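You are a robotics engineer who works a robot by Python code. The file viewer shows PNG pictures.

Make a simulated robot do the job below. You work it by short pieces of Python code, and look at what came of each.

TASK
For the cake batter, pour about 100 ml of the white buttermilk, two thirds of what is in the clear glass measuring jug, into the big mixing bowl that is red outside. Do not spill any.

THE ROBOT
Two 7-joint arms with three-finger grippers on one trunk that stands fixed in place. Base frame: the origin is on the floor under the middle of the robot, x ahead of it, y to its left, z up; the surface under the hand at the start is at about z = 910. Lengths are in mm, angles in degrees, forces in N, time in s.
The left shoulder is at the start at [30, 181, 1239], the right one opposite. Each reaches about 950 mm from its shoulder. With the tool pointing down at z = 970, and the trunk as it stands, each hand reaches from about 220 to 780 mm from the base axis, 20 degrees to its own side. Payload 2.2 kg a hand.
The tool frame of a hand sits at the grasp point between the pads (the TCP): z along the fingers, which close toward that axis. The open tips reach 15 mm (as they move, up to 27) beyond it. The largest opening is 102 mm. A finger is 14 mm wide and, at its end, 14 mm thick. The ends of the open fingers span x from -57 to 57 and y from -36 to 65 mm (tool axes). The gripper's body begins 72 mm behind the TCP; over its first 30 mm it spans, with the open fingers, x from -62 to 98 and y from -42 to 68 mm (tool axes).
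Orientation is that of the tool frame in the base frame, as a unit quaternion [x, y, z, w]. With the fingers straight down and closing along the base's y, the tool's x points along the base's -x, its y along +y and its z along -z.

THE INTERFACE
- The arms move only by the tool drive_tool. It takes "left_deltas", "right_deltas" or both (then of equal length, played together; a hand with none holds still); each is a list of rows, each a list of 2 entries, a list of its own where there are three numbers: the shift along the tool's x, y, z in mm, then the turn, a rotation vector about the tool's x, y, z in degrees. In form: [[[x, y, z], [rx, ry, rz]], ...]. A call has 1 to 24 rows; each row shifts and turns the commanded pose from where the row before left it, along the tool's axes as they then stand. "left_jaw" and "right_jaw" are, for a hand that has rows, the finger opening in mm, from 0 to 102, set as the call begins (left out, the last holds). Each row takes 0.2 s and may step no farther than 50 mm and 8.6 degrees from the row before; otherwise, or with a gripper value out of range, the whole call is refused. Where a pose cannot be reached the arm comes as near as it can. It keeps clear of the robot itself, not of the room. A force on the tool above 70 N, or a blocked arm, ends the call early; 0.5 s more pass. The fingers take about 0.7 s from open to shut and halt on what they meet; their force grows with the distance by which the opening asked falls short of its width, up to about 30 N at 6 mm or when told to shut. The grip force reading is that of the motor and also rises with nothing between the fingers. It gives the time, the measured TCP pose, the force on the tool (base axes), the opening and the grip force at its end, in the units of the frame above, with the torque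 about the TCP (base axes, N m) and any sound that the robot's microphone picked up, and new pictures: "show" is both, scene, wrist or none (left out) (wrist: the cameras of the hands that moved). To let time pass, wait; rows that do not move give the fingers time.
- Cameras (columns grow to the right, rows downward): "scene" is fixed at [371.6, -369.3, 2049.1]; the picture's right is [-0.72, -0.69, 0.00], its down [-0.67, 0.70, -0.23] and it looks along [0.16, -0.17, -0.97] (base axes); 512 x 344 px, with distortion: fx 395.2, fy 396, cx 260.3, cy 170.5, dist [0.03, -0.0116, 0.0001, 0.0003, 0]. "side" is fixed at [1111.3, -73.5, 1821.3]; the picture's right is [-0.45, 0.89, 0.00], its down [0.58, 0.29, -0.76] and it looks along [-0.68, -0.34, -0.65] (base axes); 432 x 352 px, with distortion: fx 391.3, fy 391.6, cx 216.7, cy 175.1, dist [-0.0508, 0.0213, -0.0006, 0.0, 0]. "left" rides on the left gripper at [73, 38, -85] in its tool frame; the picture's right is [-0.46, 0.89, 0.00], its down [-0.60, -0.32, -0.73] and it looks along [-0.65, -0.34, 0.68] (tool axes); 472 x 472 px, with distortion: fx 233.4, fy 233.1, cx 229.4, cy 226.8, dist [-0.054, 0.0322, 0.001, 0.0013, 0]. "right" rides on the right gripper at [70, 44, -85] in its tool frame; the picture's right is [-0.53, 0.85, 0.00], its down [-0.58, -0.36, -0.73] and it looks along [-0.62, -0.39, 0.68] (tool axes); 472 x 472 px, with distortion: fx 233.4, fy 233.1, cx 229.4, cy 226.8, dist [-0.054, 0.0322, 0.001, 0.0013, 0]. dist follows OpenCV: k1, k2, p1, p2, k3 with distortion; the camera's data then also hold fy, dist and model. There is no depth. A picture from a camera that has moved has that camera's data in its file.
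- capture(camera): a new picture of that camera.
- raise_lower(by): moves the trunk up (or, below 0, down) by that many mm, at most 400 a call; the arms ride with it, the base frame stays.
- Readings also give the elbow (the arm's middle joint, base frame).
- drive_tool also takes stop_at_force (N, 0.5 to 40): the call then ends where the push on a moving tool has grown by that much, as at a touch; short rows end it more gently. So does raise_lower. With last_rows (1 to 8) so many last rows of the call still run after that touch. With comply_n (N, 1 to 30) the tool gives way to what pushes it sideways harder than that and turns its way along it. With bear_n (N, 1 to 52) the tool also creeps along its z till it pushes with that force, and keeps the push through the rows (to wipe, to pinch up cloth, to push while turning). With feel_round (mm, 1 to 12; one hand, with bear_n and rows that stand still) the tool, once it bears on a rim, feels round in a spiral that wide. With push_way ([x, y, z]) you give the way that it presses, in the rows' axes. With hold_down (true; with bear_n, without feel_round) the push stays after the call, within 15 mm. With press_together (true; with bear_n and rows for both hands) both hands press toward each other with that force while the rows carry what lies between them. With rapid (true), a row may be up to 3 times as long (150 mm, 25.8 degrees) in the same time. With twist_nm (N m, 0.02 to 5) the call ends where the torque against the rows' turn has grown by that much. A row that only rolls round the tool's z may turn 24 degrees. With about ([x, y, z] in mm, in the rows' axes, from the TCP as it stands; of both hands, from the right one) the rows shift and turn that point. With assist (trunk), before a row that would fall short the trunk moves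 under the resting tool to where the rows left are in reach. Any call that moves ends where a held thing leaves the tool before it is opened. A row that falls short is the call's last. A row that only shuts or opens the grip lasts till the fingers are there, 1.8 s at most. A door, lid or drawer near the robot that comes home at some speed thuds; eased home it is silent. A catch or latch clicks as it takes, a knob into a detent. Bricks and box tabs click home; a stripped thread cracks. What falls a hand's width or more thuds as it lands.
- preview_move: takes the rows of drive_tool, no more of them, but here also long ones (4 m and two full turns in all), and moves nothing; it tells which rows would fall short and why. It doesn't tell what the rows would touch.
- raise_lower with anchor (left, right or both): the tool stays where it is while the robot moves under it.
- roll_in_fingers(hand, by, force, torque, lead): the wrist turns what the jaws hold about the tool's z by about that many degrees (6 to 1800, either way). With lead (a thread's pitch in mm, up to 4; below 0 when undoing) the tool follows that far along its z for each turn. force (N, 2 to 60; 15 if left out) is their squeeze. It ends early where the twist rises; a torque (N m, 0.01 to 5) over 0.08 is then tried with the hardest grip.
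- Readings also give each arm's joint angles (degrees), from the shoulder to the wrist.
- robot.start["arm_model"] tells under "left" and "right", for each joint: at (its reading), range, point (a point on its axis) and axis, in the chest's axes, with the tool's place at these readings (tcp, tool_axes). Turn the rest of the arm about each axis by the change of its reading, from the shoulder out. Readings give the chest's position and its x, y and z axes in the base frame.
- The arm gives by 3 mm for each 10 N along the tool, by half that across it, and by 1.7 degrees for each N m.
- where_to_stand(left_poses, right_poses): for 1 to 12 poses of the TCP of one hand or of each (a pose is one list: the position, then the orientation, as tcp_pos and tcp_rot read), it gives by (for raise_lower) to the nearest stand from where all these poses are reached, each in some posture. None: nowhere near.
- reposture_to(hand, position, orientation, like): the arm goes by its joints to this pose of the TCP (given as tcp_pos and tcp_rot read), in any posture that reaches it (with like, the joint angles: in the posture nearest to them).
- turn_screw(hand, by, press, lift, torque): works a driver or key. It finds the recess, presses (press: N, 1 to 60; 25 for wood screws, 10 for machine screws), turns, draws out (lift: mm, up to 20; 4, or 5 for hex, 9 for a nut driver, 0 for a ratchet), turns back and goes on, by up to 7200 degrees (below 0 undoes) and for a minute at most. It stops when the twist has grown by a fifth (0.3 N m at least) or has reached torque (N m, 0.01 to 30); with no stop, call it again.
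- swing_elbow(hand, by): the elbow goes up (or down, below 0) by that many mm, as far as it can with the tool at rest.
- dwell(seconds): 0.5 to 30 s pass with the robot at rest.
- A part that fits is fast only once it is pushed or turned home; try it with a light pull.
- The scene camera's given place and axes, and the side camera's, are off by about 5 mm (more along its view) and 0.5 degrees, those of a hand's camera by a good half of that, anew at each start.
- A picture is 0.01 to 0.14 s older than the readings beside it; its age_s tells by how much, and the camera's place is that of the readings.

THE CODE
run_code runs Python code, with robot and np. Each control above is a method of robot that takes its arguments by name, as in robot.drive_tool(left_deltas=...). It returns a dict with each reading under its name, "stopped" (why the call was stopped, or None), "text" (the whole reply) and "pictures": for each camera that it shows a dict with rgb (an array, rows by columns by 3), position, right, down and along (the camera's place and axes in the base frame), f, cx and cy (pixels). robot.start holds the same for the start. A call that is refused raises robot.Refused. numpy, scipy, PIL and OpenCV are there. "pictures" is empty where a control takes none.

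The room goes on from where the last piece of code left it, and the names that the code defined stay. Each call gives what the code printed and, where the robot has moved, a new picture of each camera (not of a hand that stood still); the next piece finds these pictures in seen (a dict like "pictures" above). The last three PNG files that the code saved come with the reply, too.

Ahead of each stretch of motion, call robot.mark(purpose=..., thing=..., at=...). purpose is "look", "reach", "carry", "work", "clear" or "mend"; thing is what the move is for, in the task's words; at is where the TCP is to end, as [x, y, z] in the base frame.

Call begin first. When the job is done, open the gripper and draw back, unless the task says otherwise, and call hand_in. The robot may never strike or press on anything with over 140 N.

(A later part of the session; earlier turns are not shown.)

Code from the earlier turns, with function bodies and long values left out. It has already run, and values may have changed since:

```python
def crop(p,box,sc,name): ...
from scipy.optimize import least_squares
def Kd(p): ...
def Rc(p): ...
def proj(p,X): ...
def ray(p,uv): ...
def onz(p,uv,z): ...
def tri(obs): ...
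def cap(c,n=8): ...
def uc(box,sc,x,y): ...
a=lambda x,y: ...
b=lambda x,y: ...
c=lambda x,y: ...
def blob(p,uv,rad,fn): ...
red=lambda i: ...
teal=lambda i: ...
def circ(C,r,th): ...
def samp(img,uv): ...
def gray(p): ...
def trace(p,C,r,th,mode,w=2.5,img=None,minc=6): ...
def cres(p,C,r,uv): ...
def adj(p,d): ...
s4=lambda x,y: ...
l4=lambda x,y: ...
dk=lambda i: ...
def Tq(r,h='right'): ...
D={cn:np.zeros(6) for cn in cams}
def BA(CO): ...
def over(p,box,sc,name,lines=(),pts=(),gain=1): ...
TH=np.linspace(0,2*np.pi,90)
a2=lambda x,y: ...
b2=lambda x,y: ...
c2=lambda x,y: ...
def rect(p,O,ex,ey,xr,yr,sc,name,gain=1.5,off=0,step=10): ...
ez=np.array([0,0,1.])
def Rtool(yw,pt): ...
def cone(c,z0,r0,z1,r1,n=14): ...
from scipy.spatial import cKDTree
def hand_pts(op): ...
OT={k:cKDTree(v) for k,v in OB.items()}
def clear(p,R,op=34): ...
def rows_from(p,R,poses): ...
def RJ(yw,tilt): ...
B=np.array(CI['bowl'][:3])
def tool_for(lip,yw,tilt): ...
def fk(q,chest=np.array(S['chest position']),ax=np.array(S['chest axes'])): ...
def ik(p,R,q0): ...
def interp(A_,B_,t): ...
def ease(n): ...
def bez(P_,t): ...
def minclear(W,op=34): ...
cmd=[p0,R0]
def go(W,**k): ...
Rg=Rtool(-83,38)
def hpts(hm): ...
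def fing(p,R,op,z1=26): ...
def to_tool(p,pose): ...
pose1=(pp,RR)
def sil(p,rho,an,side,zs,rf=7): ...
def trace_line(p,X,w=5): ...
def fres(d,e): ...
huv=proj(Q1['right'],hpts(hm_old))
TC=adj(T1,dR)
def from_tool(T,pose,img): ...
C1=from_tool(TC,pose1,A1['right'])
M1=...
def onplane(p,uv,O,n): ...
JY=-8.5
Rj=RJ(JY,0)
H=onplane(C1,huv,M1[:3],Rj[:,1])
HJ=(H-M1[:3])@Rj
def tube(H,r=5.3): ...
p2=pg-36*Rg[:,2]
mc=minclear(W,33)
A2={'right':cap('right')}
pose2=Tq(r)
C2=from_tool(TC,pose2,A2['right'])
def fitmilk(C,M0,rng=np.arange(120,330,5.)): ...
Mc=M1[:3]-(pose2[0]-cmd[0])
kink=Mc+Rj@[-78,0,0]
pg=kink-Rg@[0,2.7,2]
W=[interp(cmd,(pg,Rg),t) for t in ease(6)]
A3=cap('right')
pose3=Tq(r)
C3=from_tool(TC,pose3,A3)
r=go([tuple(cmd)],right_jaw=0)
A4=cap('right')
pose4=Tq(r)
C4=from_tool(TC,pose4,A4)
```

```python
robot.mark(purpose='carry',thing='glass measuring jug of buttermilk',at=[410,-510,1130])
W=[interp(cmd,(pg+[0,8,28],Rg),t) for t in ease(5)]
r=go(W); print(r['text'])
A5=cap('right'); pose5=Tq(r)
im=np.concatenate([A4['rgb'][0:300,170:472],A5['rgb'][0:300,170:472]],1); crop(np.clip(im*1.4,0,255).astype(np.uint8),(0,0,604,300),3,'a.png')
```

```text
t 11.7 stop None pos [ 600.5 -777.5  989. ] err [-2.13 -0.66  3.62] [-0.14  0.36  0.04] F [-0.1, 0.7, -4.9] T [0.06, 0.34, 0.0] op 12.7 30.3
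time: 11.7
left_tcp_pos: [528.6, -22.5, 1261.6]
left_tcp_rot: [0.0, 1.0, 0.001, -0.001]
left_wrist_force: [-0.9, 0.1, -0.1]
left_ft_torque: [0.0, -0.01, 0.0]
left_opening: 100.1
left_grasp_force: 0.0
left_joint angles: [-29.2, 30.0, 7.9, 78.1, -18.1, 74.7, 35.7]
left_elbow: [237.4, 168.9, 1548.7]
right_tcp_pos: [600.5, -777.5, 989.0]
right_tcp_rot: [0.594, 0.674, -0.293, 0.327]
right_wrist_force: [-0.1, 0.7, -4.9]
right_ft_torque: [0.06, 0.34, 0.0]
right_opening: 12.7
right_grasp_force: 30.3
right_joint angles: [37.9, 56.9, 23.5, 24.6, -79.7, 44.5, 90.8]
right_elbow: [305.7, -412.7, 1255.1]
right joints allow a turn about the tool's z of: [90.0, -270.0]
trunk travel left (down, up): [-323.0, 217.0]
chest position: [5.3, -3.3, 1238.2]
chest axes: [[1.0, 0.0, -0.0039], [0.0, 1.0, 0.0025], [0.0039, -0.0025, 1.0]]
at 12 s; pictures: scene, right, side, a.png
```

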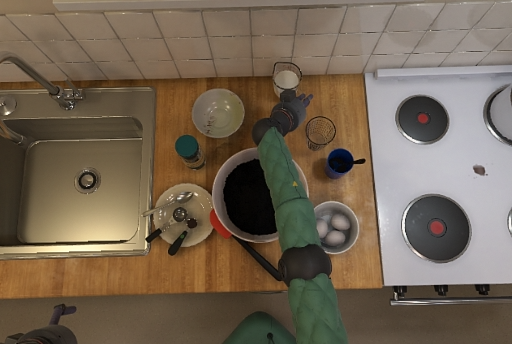

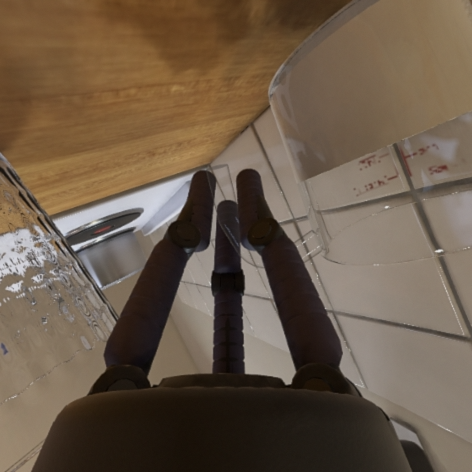

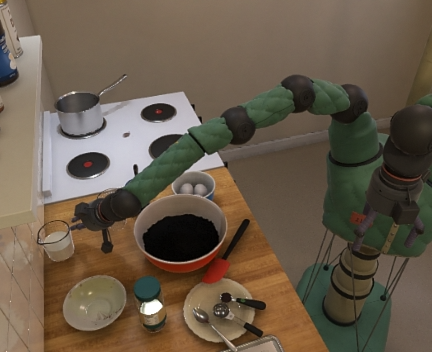

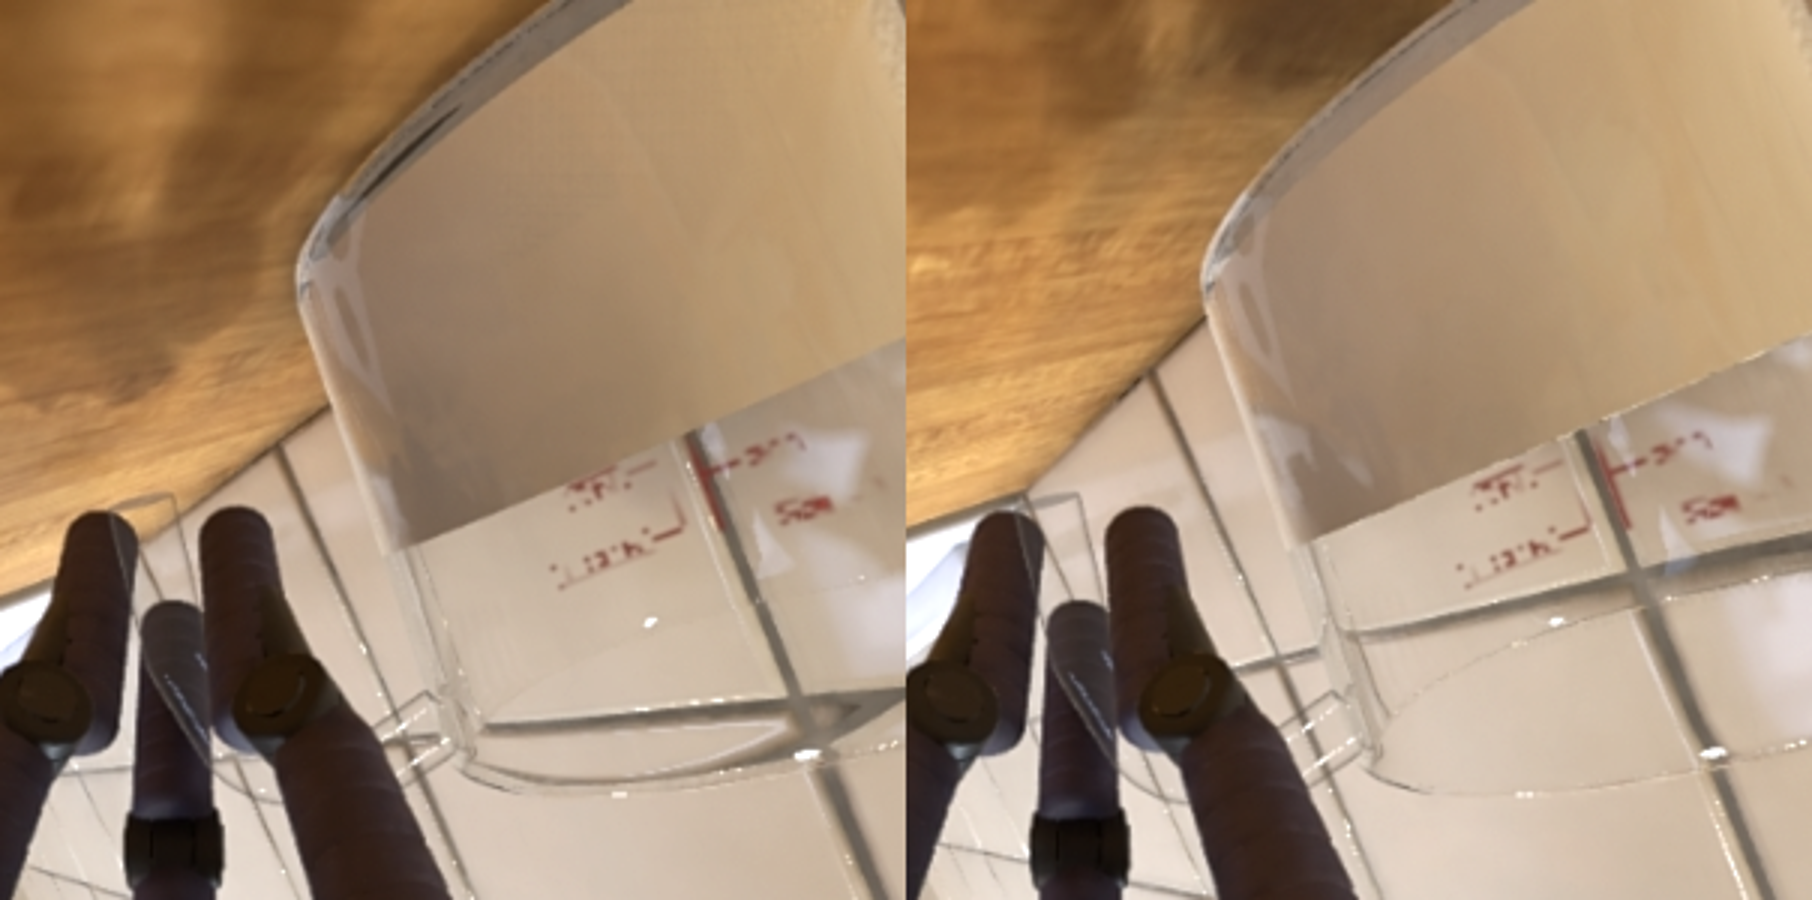

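```python
u2=lambda x,y:uc((170,0),4,x,y)
O=M1[:3]
def wall_r(C,uv):
    v=ray(C,[uv])[0]; w=O-C['position']; t=(w[:2]@v[:2])/(v[:2]@v[:2]); X=C['position']+t*v; return np.linalg.norm((X-O)[:2]).round(2),(X[2]-O[2]).round(1)
print('inner R',[wall_r(C2,u2(*q)) for q in [(1058,290),(1117,425),(1175,560)]])
print('inner L',[wall_r(C2,u2(*q)) for q in [(506,600),(545,710),(575,790)]])
print('outer R',[wall_r(C2,u2(*q)) for q in [(974,5),(1091,252),(1200,470)]])
print('outer L',[wall_r(C2,u2(*q)) for q in [(378,320),(478,585),(555,810)]])
for rb in [33.5,34,34.5]:
    zb=-39
    for it in range(2):
        uv=trace(C2,O+[0,0,zb],rb,np.radians(np.arange(118,165,3.)),'fall',5)
        s=least_squares(lambda x:cres(C2,O+[0,0,x[0]],rb,uv),[zb]); zb=s.x[0]
    print(rb,zb,np.std(s.fun),len(uv),np.pi*-zb*(rb*rb+rb*36.5+36.5**2)/3000)
print('spout',(onplane(C1,[uc((140,0),4,1090,243),uc((140,0),4,1070,240)],O,Rj[:,1])-O)@Rj)
over(C1,(330,10,430,110),10,'a.png',[circ(O+[0,0,39],40.6,TH)],gain=1.4)
def jug_grid(zb=-38.3,zt=39.5,sl=.06):
    g=np.mgrid[-50:50:1.,-42:42:1.,zb+.25:zt:.5].reshape(3,-1).T+[.5,.5,0]
    return g[np.hypot(g[:,0],g[:,1])<36.5+sl*g[:,2]]
G=jug_grid(); print('V0',(G[:,2]<0).sum()*.5/1000)
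for lipj in [(38.9,39.5),(48,39.5),(50,39.5),(50,37)]:
    out=[]
    for th in [35,40,45,50,55,60,65,68,70,72,74,76,78,80]:
        n=RJ(0,th)[2]; out.append((th,round(((G@n)<n@[lipj[0],0,lipj[1]]).sum()*.5/1000)))
    print(lipj,out)
```

```text
inner R [(np.float64(36.04), np.float64(2.2)), (np.float64(36.69), np.float64(19.2)), (np.float64(37.16), np.float64(36.5))]
inner L [(np.float64(35.58), np.float64(3.6)), (np.float64(36.84), np.float64(22.0)), (np.float64(37.5), np.float64(35.7))]
outer R [(np.float64(36.92), np.float64(-29.9)), (np.float64(39.19), np.float64(0.4)), (np.float64(41.13), np.float64(27.8))]
outer L [(np.float64(36.06), np.float64(-44.4)), (np.float64(38.5), np.float64(-0.4)), (np.float64(41.51), np.float64(37.3))]
33.5 -39.78835863536693 1.25406760529727 4 153.21729771578978
34 -39.29938907561 1.1138340518035488 3 153.47438986505657
34.5 -38.79205481066672 0.8716445886066171 3 153.62582151106872
spout [[54.17  0.   37.17]
 [51.9  -0.   35.45]]
V0 151.214
(38.9, 39.5) [(35, 205), (40, 183), (45, 158), (50, 129), (55, 102), (60, 77), (65, 56), (68, 44), (70, 37), (72, 30), (74, 24), (76, 19), (78, 14), (80, 9)]
(48, 39.5) [(35, 177), (40, 150), (45, 121), (50, 90), (55, 64), (60, 42), (65, 24), (68, 16), (70, 11), (72, 7), (74, 4), (76, 2), (78, 0), (80, 0)]
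(50, 39.5) [(35, 171), (40, 143), (45, 113), (50, 82), (55, 57), (60, 36), (65, 19), (68, 12), (70, 8), (72, 5), (74, 2), (76, 1), (78, 0), (80, 0)]
(50, 37) [(35, 161), (40, 133), (45, 103), (50, 74), (55, 51), (60, 32), (65, 17), (68, 10), (70, 6), (72, 4), (74, 2), (76, 0), (78, 0), (80, 0)]
at 12 s; pictures: a.png
```

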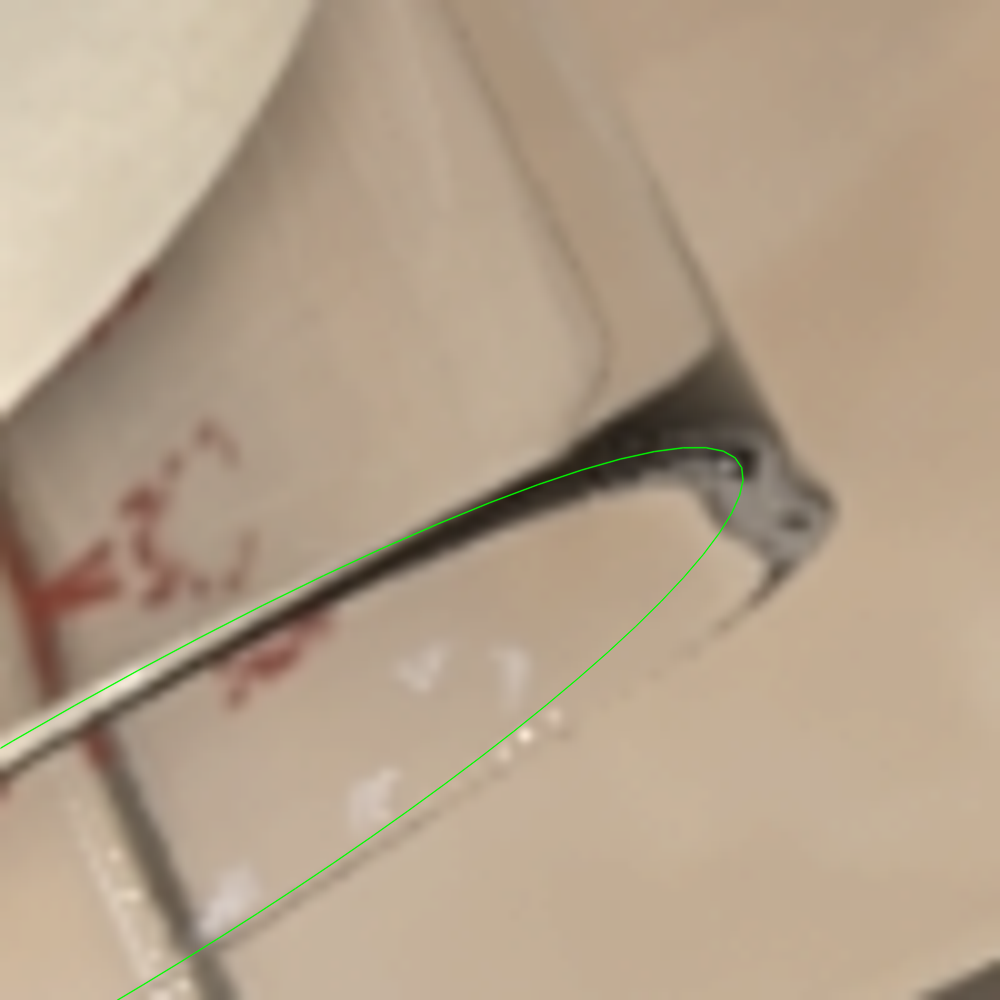

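```python
RJ0=RJ(JY,0); lip0=Mc+RJ0@[50,0,38]; PY=12; dP=RJ(PY,0)[:,0]
jug_t=(np.r_[cone(Mc,Mc[2]-46,37,Mc[2]+40,42.5),cone(Mc,Mc[2]-46,0,Mc[2]-46,37,5),[lip0+RJ0@[4,0,0]]]-pg)@Rg
OT.pop('jug',None);OT.pop('handle',None)
def jclear(W):
    d={k:min(t.query(p+jug_t@R.T)[0].min() for p,R in W).round(1) for k,t in OT.items()}
    d['wall']=min(((1551-((p+jug_t@R.T)@[1,-1,0]).max())/2**.5) for p,R in W).round(1); d['zend']=(W[-1][0]+jug_t@W[-1][1].T)[:,2].min().round(1); return d
lipA=lip0+[0,8,28]; lipB=np.r_[B[:2],1095]+0*dP
sm=lambda x:np.clip(x,0,1)**2*(3-2*np.clip(x,0,1))
W=[tool_for(bez([lipA,lipA+[5,5,150],lipA+[-30,50,150],lipB+[50,-80,70],lipB],t),JY+(PY-JY)*sm((t-.15)/.85),22*sm((t-.72)/.28)) for t in ease(24)]
print(minclear(W,14),jclear(W))
rows=rows_from(*cmd,W); print([round(np.linalg.norm(x[0])) for x in rows],[round(np.linalg.norm(x[1]),1) for x in rows])
print(robot.preview_move(right_deltas=rows)['text'])
assert min(jclear(W)['bowl'],minclear(W,14)['bowl'])>15 and minclear(W,14)['tum']>10
robot.mark(purpose='carry',thing='glass measuring jug of buttermilk',at=W[-1][0].tolist())
r=go(W); print(r['right_joint angles'])
w0=robot.dwell(seconds=3); print(w0['text'])
```

```text
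{'tum': 12.4, 'bowl': 35.5, 'blue': 88.5, 'spoon': 134.9, 'sbowl': 44.3, 'jar': 136.6, 'top': np.float64(45.3)} {'tum': np.float64(50.8), 'bowl': np.float64(30.8), 'blue': np.float64(101.4), 'spoon': np.float64(158.0), 'sbowl': np.float64(98.3), 'jar': np.float64(178.6), 'wall': np.float64(12.3), 'zend': np.float64(1022.0)}
[3, 7, 12, 15, 17, 18, 18, 18, 19, 20, 23, 26, 29, 31, 32, 31, 29, 26, 22, 17, 13, 9, 6, 2] [np.float64(0.0), np.float64(0.0), np.float64(0.0), np.float64(0.0), np.float64(0.0), np.float64(0.0), np.float64(0.2), np.float64(0.6), np.float64(1.1), np.float64(1.5), np.float64(1.9), np.float64(2.2), np.float64(2.3), np.float64(2.3), np.float64(2.1), np.float64(2.0), np.float64(4.4), np.float64(5.6), np.float64(5.0), np.float64(3.6), np.float64(2.1), np.float64(0.9), np.float64(0.2), np.float64(0.0)]
every row is in reach
t 17.3 stop None pos [ 365.9 -521.5 1112.7] err [-1.96 -0.05  2.71] [-0.07 -0.18 -0.17] F [-0.1, 0.0, -4.9] T [-0.05, 0.26, 0.0] op 12.7 30.3
[26.0, -26.8, 65.2, 95.1, -97.6, 51.8, 98.6]
time: 20.3
left_tcp_pos: [528.3, -22.5, 1261.5]
left_tcp_rot: [0.0, 1.0, 0.001, -0.001]
left_wrist_force: [-0.5, -0.4, -1.0]
left_mean force: [0.04, 0.0, -0.08]
left_ft_torque: [-0.02, 0.0, -0.03]
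left_opening: 100.1
left_grasp_force: 0.1
left_joint angles: [-29.2, 30.4, 7.9, 77.7, -18.1, 74.8, 35.7]
left_elbow: [240.1, 166.6, 1548.8]
right_tcp_pos: [366.5, -522.7, 1112.0]
right_tcp_rot: [0.402, 0.814, -0.341, 0.244]
right_wrist_force: [-0.8, 0.5, -5.3]
right_mean force: [-0.05, 0.03, -4.78]
right_ft_torque: [-0.11, 0.31, 0.0]
right_opening: 12.7
right_grasp_force: 30.4
right_joint angles: [26.1, -26.7, 65.2, 95.0, -97.7, 51.8, 98.6]
right_elbow: [89.5, -306.2, 1500.7]
trunk travel left (down, up): [-323.0, 217.0]
chest position: [3.8, -1.4, 1237.9]
chest axes: [[1.0, 0.0, -0.0027], [0.0, 1.0, 0.0015], [0.0027, -0.0015, 1.0]]
at 20 s; pictures: scene, right, side
```

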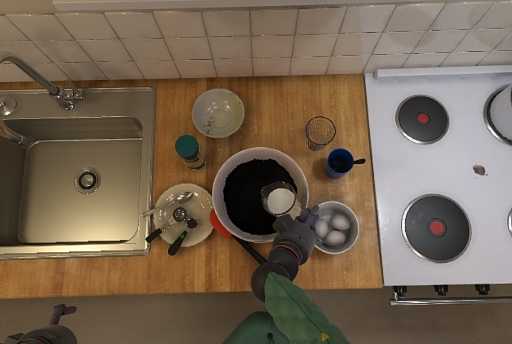

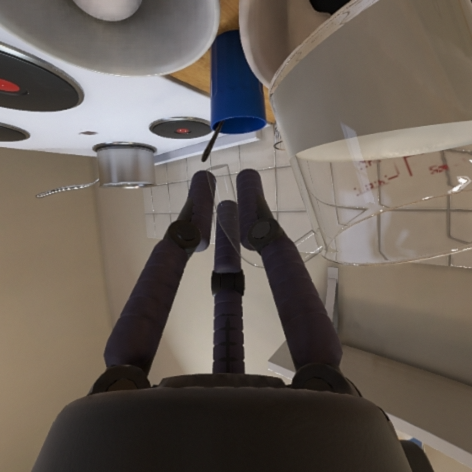

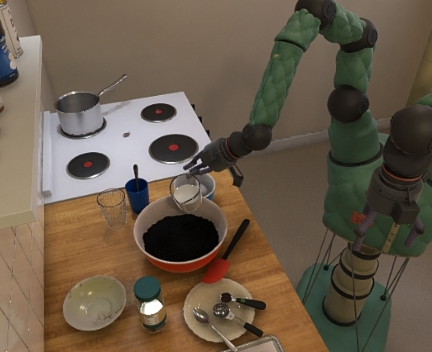

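```python
A6={c_:cap(c_) for c_ in ['scene','side','right']}; pose6=Tq(w0)
JT=[pose3[1].T@(O+[-.5,0,1.3]-pose3[0]),pose3[1].T@RJ0]
def jugpose(pose): return pose[0]+pose[1]@JT[0],pose[1]@JT[1]
def level_curve(n,h):
    c_=np.cos(TH)*n[0]+np.sin(TH)*n[1]; z=(h-36.5*c_)/(n[2]+.06*c_); ok=z>-38.3; r_=36.5+.06*z
    X=np.c_[r_*np.cos(TH),r_*np.sin(TH),z]; X=np.roll(X,45,0)[np.roll(ok,45)]; return np.r_[X,X[:1]]
def hV(n,V): return np.sort(G@n)[int(V*151.2/150*2000)]
def show_level(A,pose,Vs):
    o,Rr=jugpose(pose); n=Rr[2]; print('tilt',np.degrees(np.arccos(n[2])),'n',n,'lip',o+Rr@[50,0,38])
    L=[o+level_curve(n,hV(n,V))@Rr.T for V in Vs]+[o+circ([0,0,39.5],41,TH)@Rr.T,o+circ([0,0,-38.3],34.2,TH)@Rr.T]
    over(from_tool(TC,pose,A['right']),(240,0,472,280),4,'a.png',L,gain=1.5)
    over(adj(A['side'],D['side']),(140,160,230,260),10,'b.png',L,gain=1.3)
    over(adj(A['scene'],D['scene']),(225,160,315,240),10,'c.png',L,gain=1.3)
show_level(A6,pose6,[150])
```

```text
tilt 21.802756592203547 n [-0.37  0.    0.93] lip [ 498.85 -495.81 1099.94]
at 20 s; pictures: a.png, b.png, c.png
```

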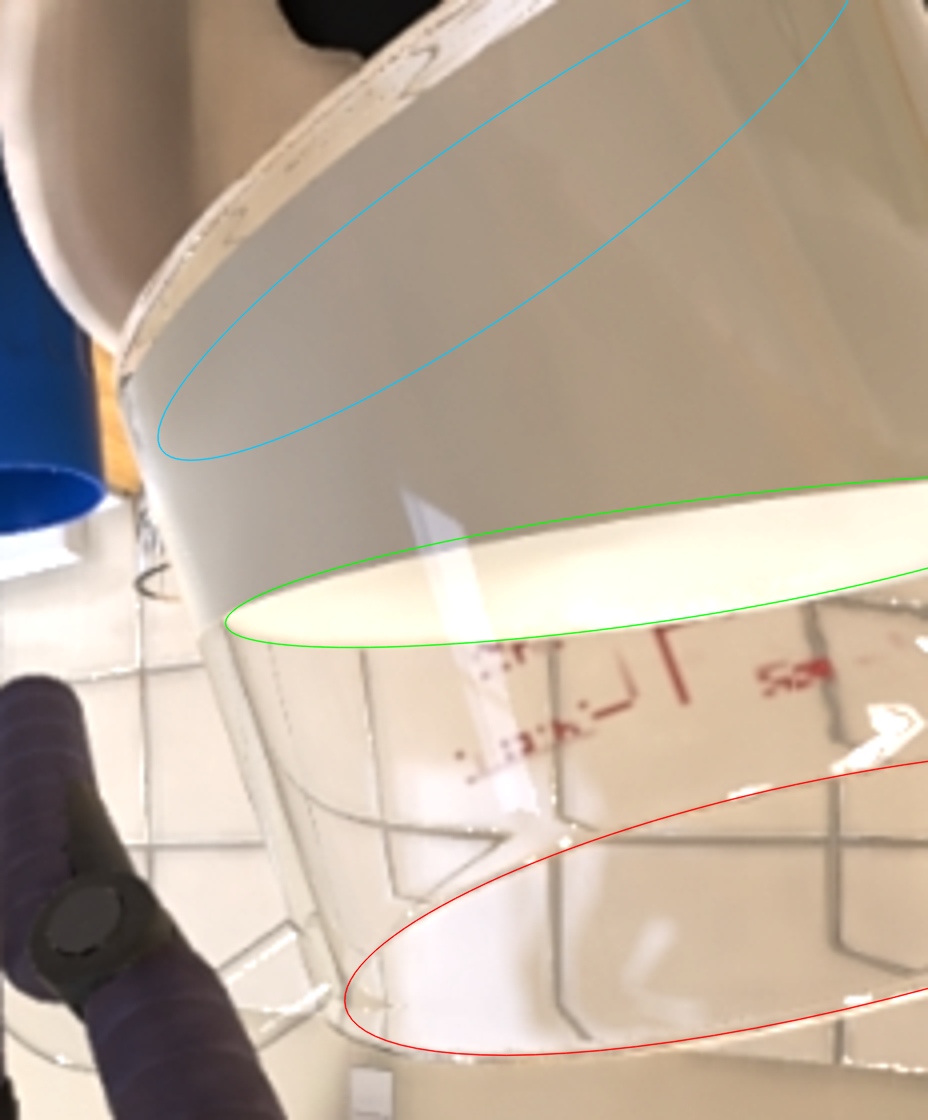

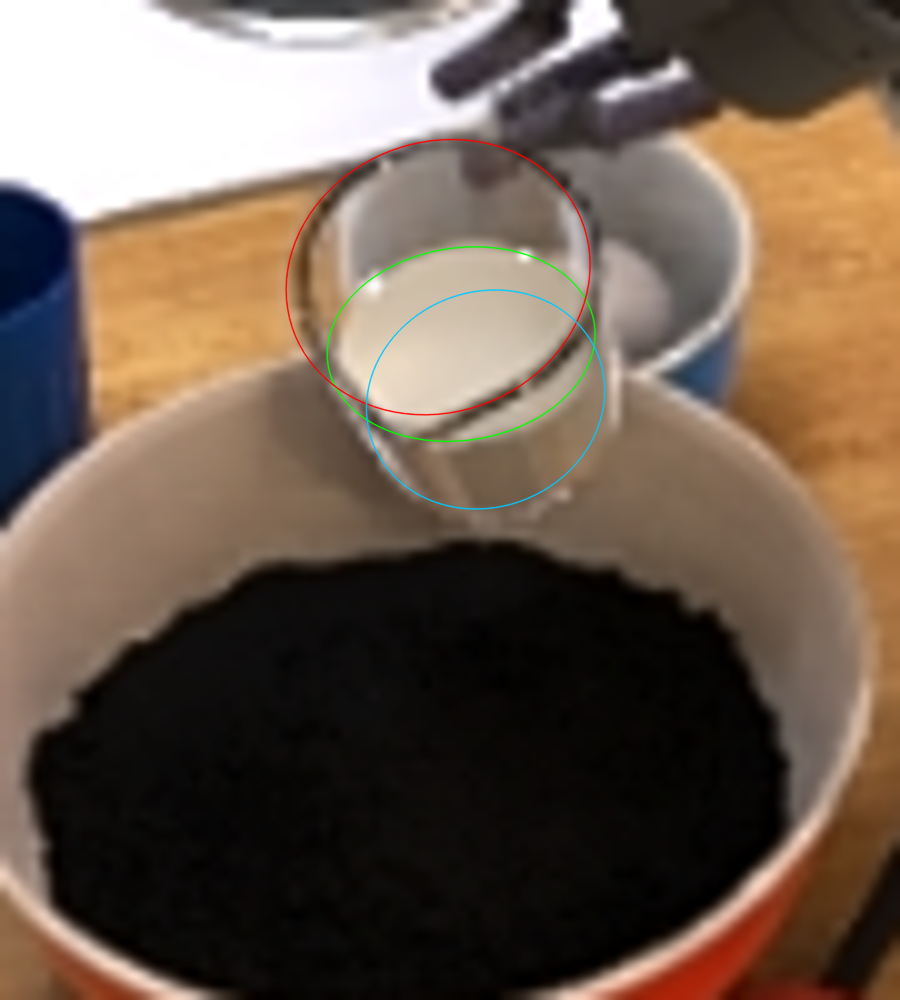

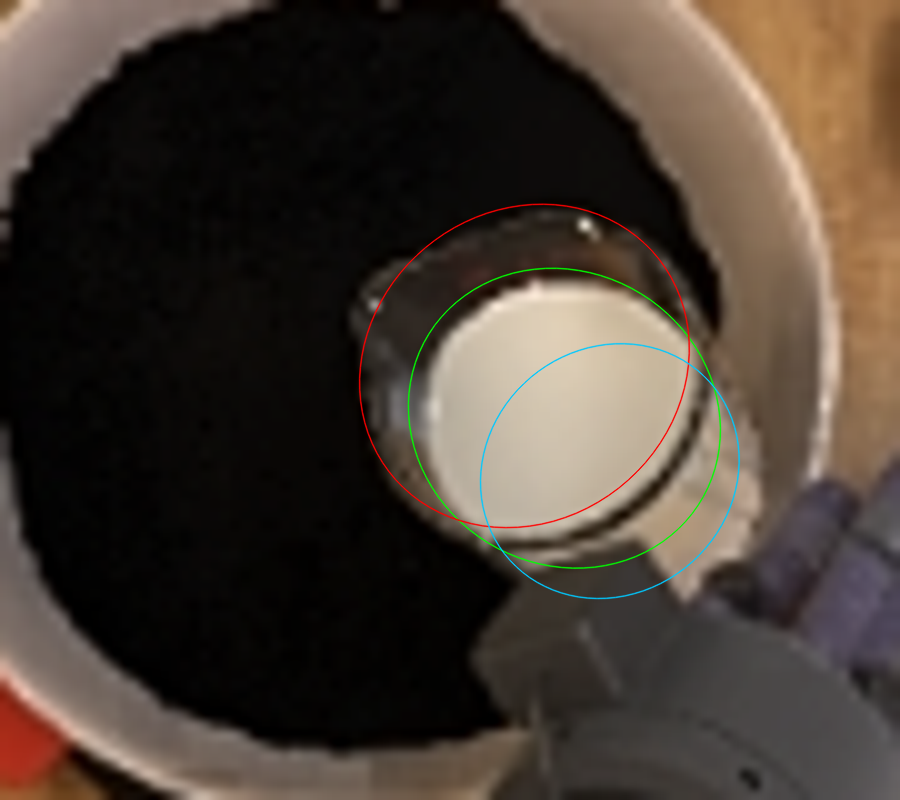

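```python
ZB,R0J,SL=-39.6,35.8,.055
g=np.mgrid[-42:42:1.,-42:42:1.,ZB+.25:39.5:.5].reshape(3,-1).T+[.5,.5,0]; G=g[np.hypot(g[:,0],g[:,1])<R0J+SL*g[:,2]]; N0=(G[:,2]<0).sum(); print(N0/2000)
def hV(n,V): return np.sort(G@n)[int(V/150*N0)]
def Vh(n,h): return ((G@n)<h).sum()/N0*150
def level_curve(n,h):
    t=np.linspace(-np.pi,np.pi,240); c_=np.cos(t)*n[0]+np.sin(t)*n[1]; z=(h-36.3*c_)/(n[2]+SL*c_); r_=36.3+SL*z
    X=np.c_[r_*np.cos(t),r_*np.sin(t),z][z>ZB]; return np.r_[X,X[:1]]
def pour_pose(th):
    z=np.interp(th,[0,22,36,53,70],[1125,1095,1072,1055,1042]); f=np.interp(th,[22,40],[0,5])
    return tool_for(np.r_[B[:2],z]+f*dP,PY,th)
ths=np.r_[23,25.5,29,32.5,35.5,38,np.linspace(39.8,53,14)]
W=[pour_pose(t) for t in ths]; print(minclear(W,14),jclear(W))
print(robot.preview_move(right_deltas=rows_from(*cmd,W+[pour_pose(60),pour_pose(70)]))['text'])
assert jclear(W)['bowl']>15
robot.mark(purpose='work',thing='pour buttermilk from the measuring jug into the red mixing bowl',at=W[-1][0].tolist())
r=go(W); print(r['right_joint angles'])
w1=robot.dwell(seconds=2); print(w1['right_mean force'],w1['time'])
A7={c_:cap(c_,1) for c_ in ['right','scene','side']}; pose7=Tq(w1)
show_level(A7,pose7,[50,75,100])
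```

```text
149.556
{'tum': 193.9, 'bowl': 59.4, 'blue': 159.4, 'spoon': 198.6, 'sbowl': 310.9, 'jar': 227.7, 'top': np.float64(157.3)} {'tum': np.float64(155.9), 'bowl': np.float64(30.7), 'blue': np.float64(129.2), 'spoon': np.float64(179.7), 'sbowl': np.float64(221.2), 'jar': np.float64(184.4), 'wall': np.float64(368.1), 'zend': np.float64(1014.8)}
every row is in reach
t 24.6 stop None pos [ 397.1 -515.4 1139.9] err [-2.1  -0.61  2.39] [-0.01 -0.51 -0.24] F [-0.5, 0.4, -4.2] T [-0.06, 0.15, -0.03] op 12.7 30.3
[17.2, -6.2, 55.7, 82.7, -83.8, 77.3, 70.2]
[-0.09, 0.13, -4.4] 26.7
tilt 52.70918561072259 n [-0.8  -0.    0.61] lip [ 504.89 -494.26 1060.38]
at 27 s; pictures: scene, right, side, a.png, b.png, c.png
```

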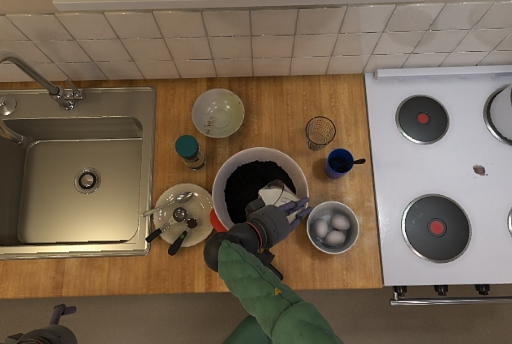

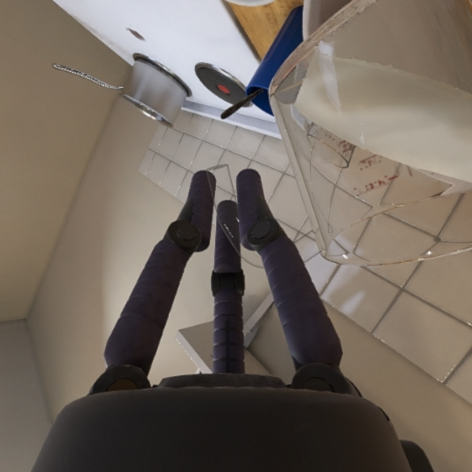

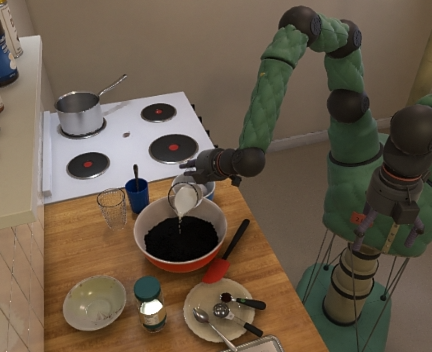

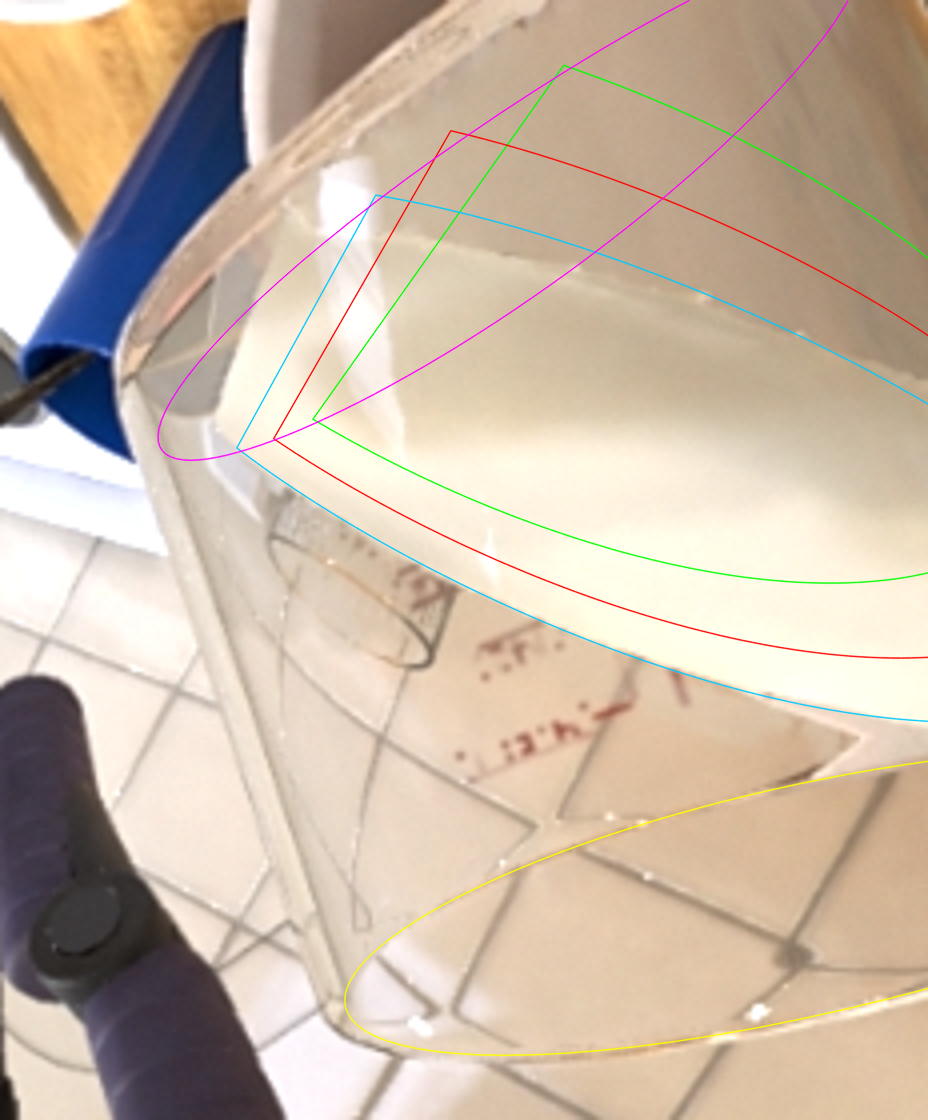

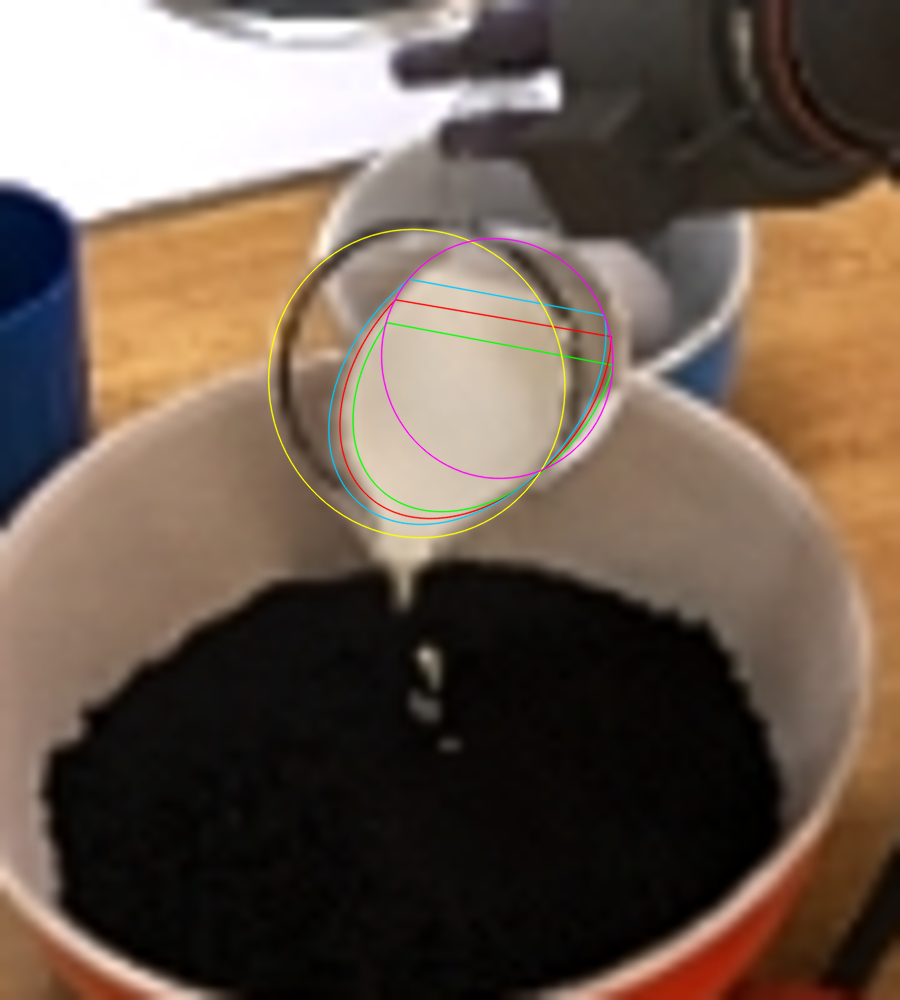

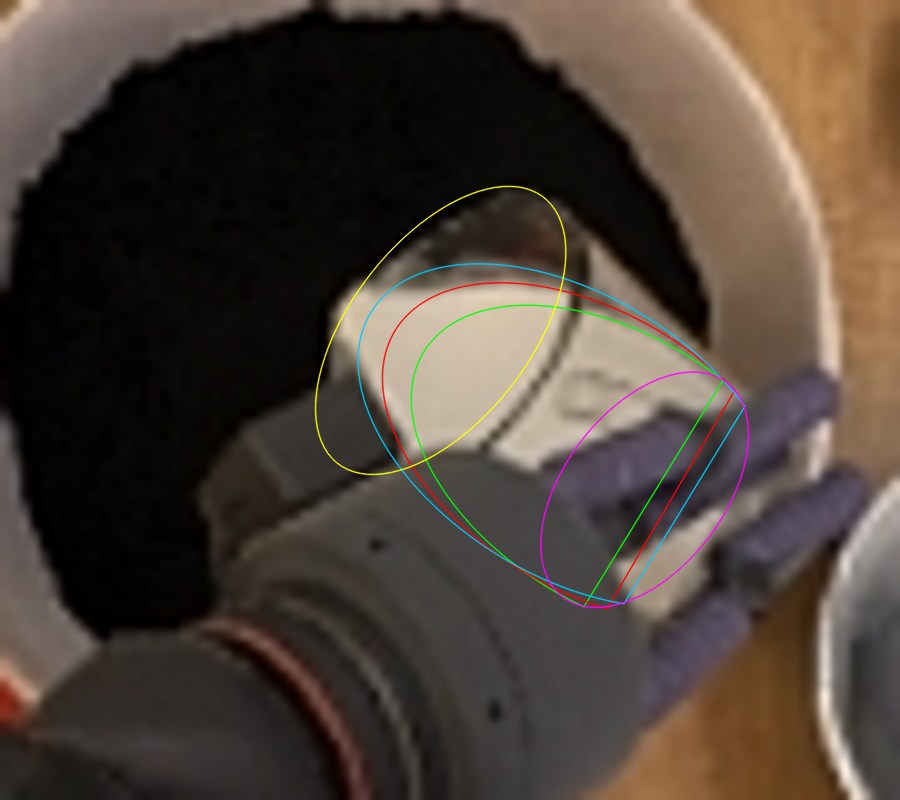

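```python
A7b=cap('right',1)
W=[pour_pose(t) for t in np.linspace(53.7,61,10)]
r=go(W)
w2=robot.dwell(seconds=2); print(w2['right_mean force'],w2['time'])
A8={c_:cap(c_,1) for c_ in ['right','scene','side']}; pose8=Tq(w2)
show_level(A8,pose8,[50,65,80])
o,Rr=jugpose(pose7); over(from_tool(TC,pose7,A7b),(240,0,472,280),4,'c.png',[o+level_curve(Rr[2],hV(Rr[2],V))@Rr.T for V in (50,75,100)],gain=1.5)
```

```text
t 33.3 stop None pos [ 410.  -512.2 1149.2] err [-1.46 -0.02  3.55] [ 0.   -0.12  0.1 ] F [0.4, 0.4, -3.4] T [-0.01, 0.13, 0.02] op 12.7 30.1
[0.26, -0.02, -3.89] 35.4
tilt 60.84240852069141 n [-0.87  0.    0.49] lip [ 505.21 -492.7  1054.76]
at 36 s; pictures: scene, right, side, a.png, b.png, c.png
```

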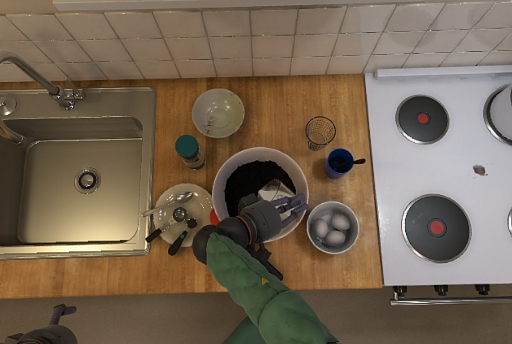

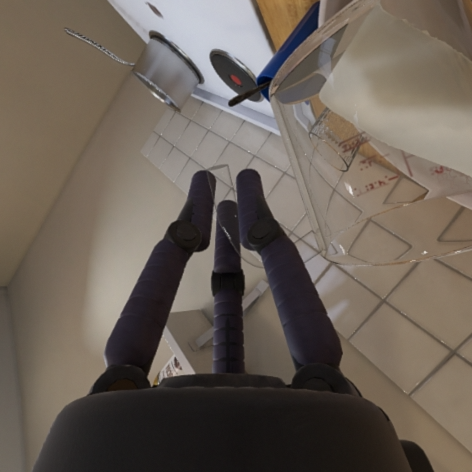

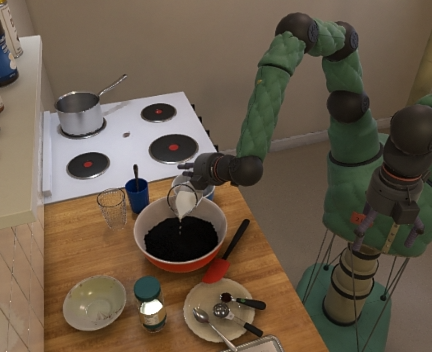

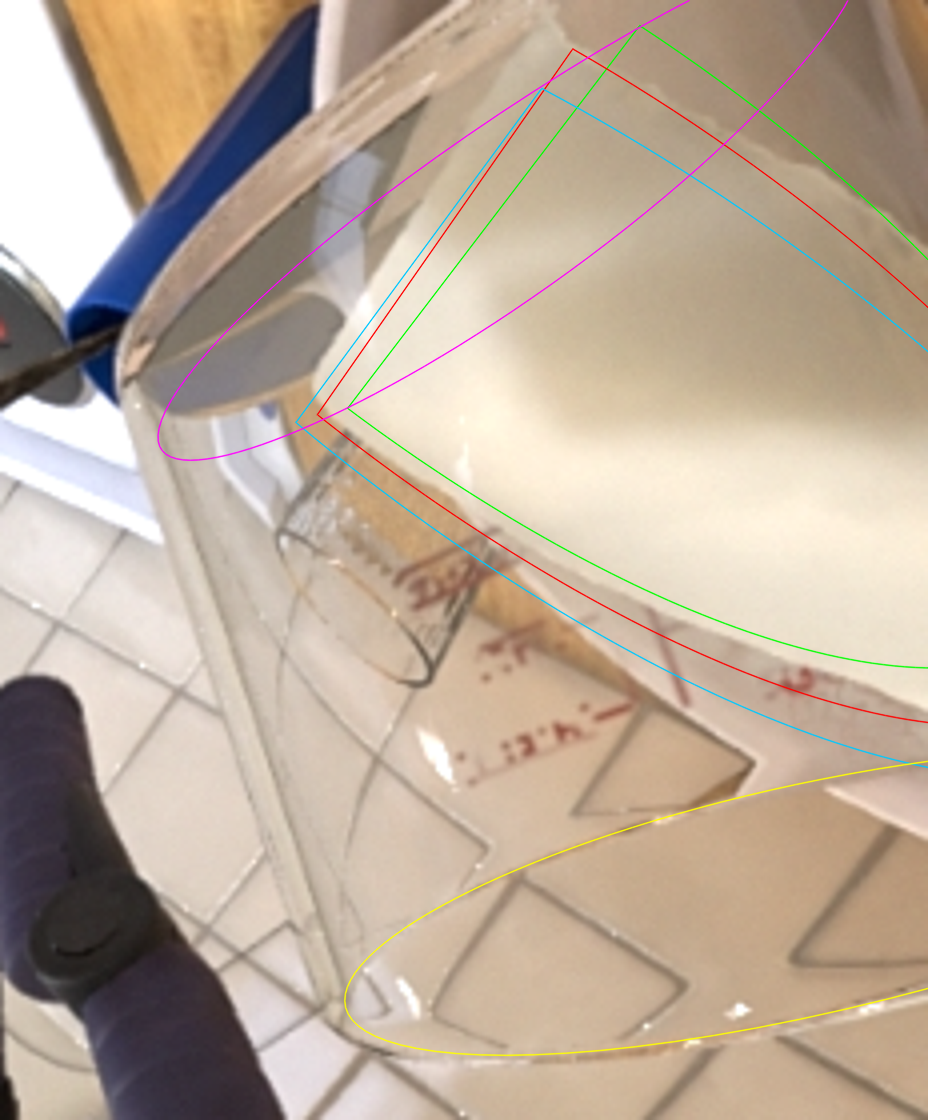

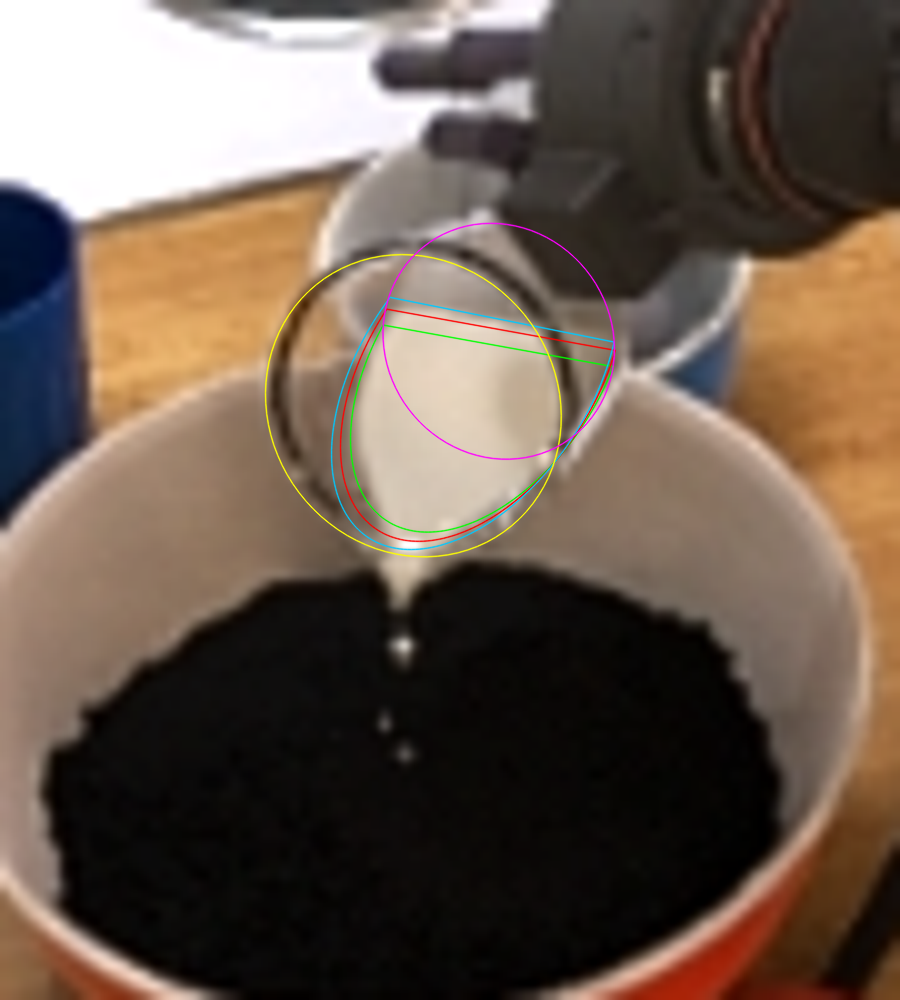

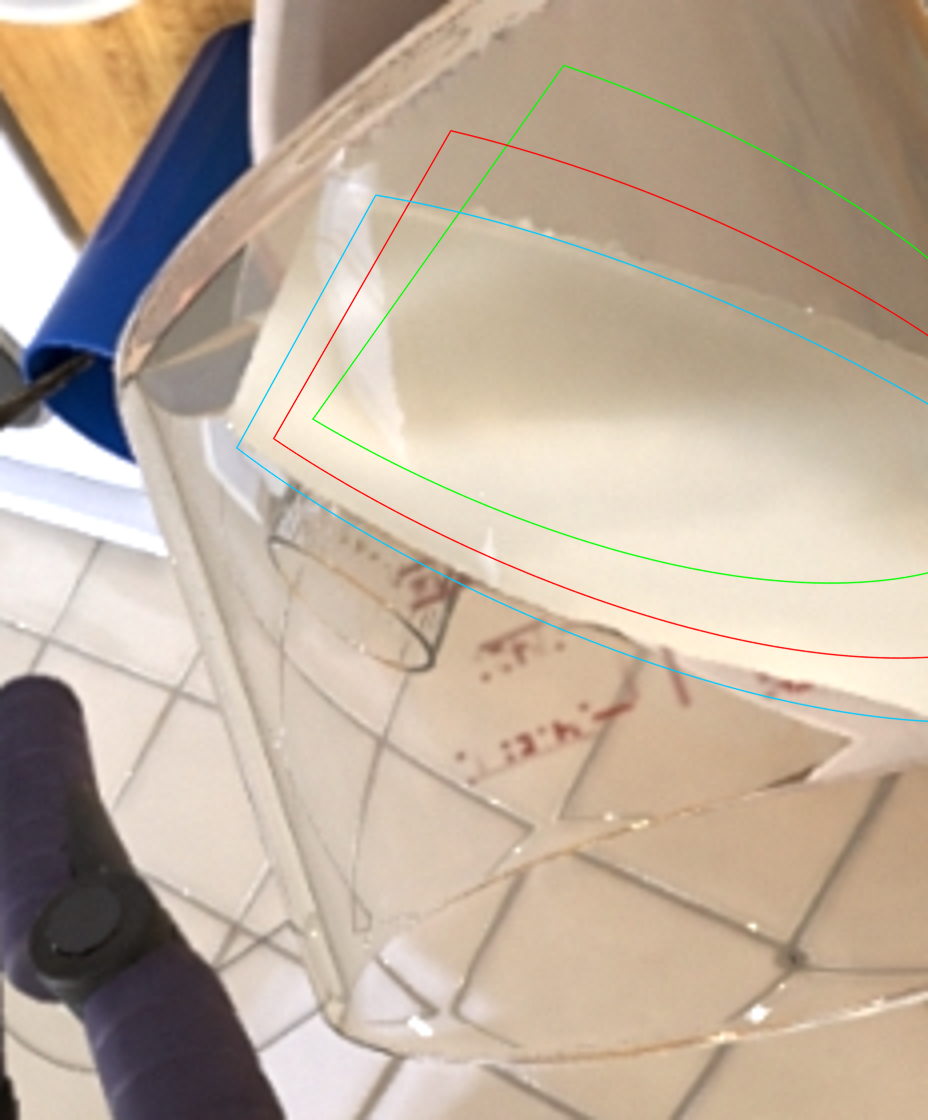

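```python
A8b=cap('right',1)
W=[pour_pose(61+(22-61)*t) for t in ease(12)]
robot.mark(purpose='work',thing='tilt the measuring jug back to end the pour',at=W[-1][0].tolist())
r=go(W)
w3=robot.dwell(seconds=3); print(w3['right_mean force'],w3['time'])
A9={c_:cap(c_,3) for c_ in ['right','scene','side']}; pose9=Tq(w3)
show_level(A9,pose9,[40,50,60])
o,Rr=jugpose(pose8); over(from_tool(TC,pose8,A8b),(240,0,472,280),4,'c.png',[o+level_curve(Rr[2],hV(Rr[2],V))@Rr.T for V in (40,50,60)],gain=1.5)
```

```text
t 42.7 stop None pos [ 365.5 -522.2 1112. ] err [-2.36 -0.75  2.01] [-0.08  0.22  0.09] F [-0.7, 0.9, -4.2] T [-0.04, 0.21, -0.01] op 12.7 29.9
[0.11, -0.09, -3.99] 45.7
tilt 22.201491462673573 n [-0.38  0.    0.93] lip [ 497.34 -494.69 1099.  ]
at 46 s; pictures: scene, right, side, a.png, b.png, c.png
```

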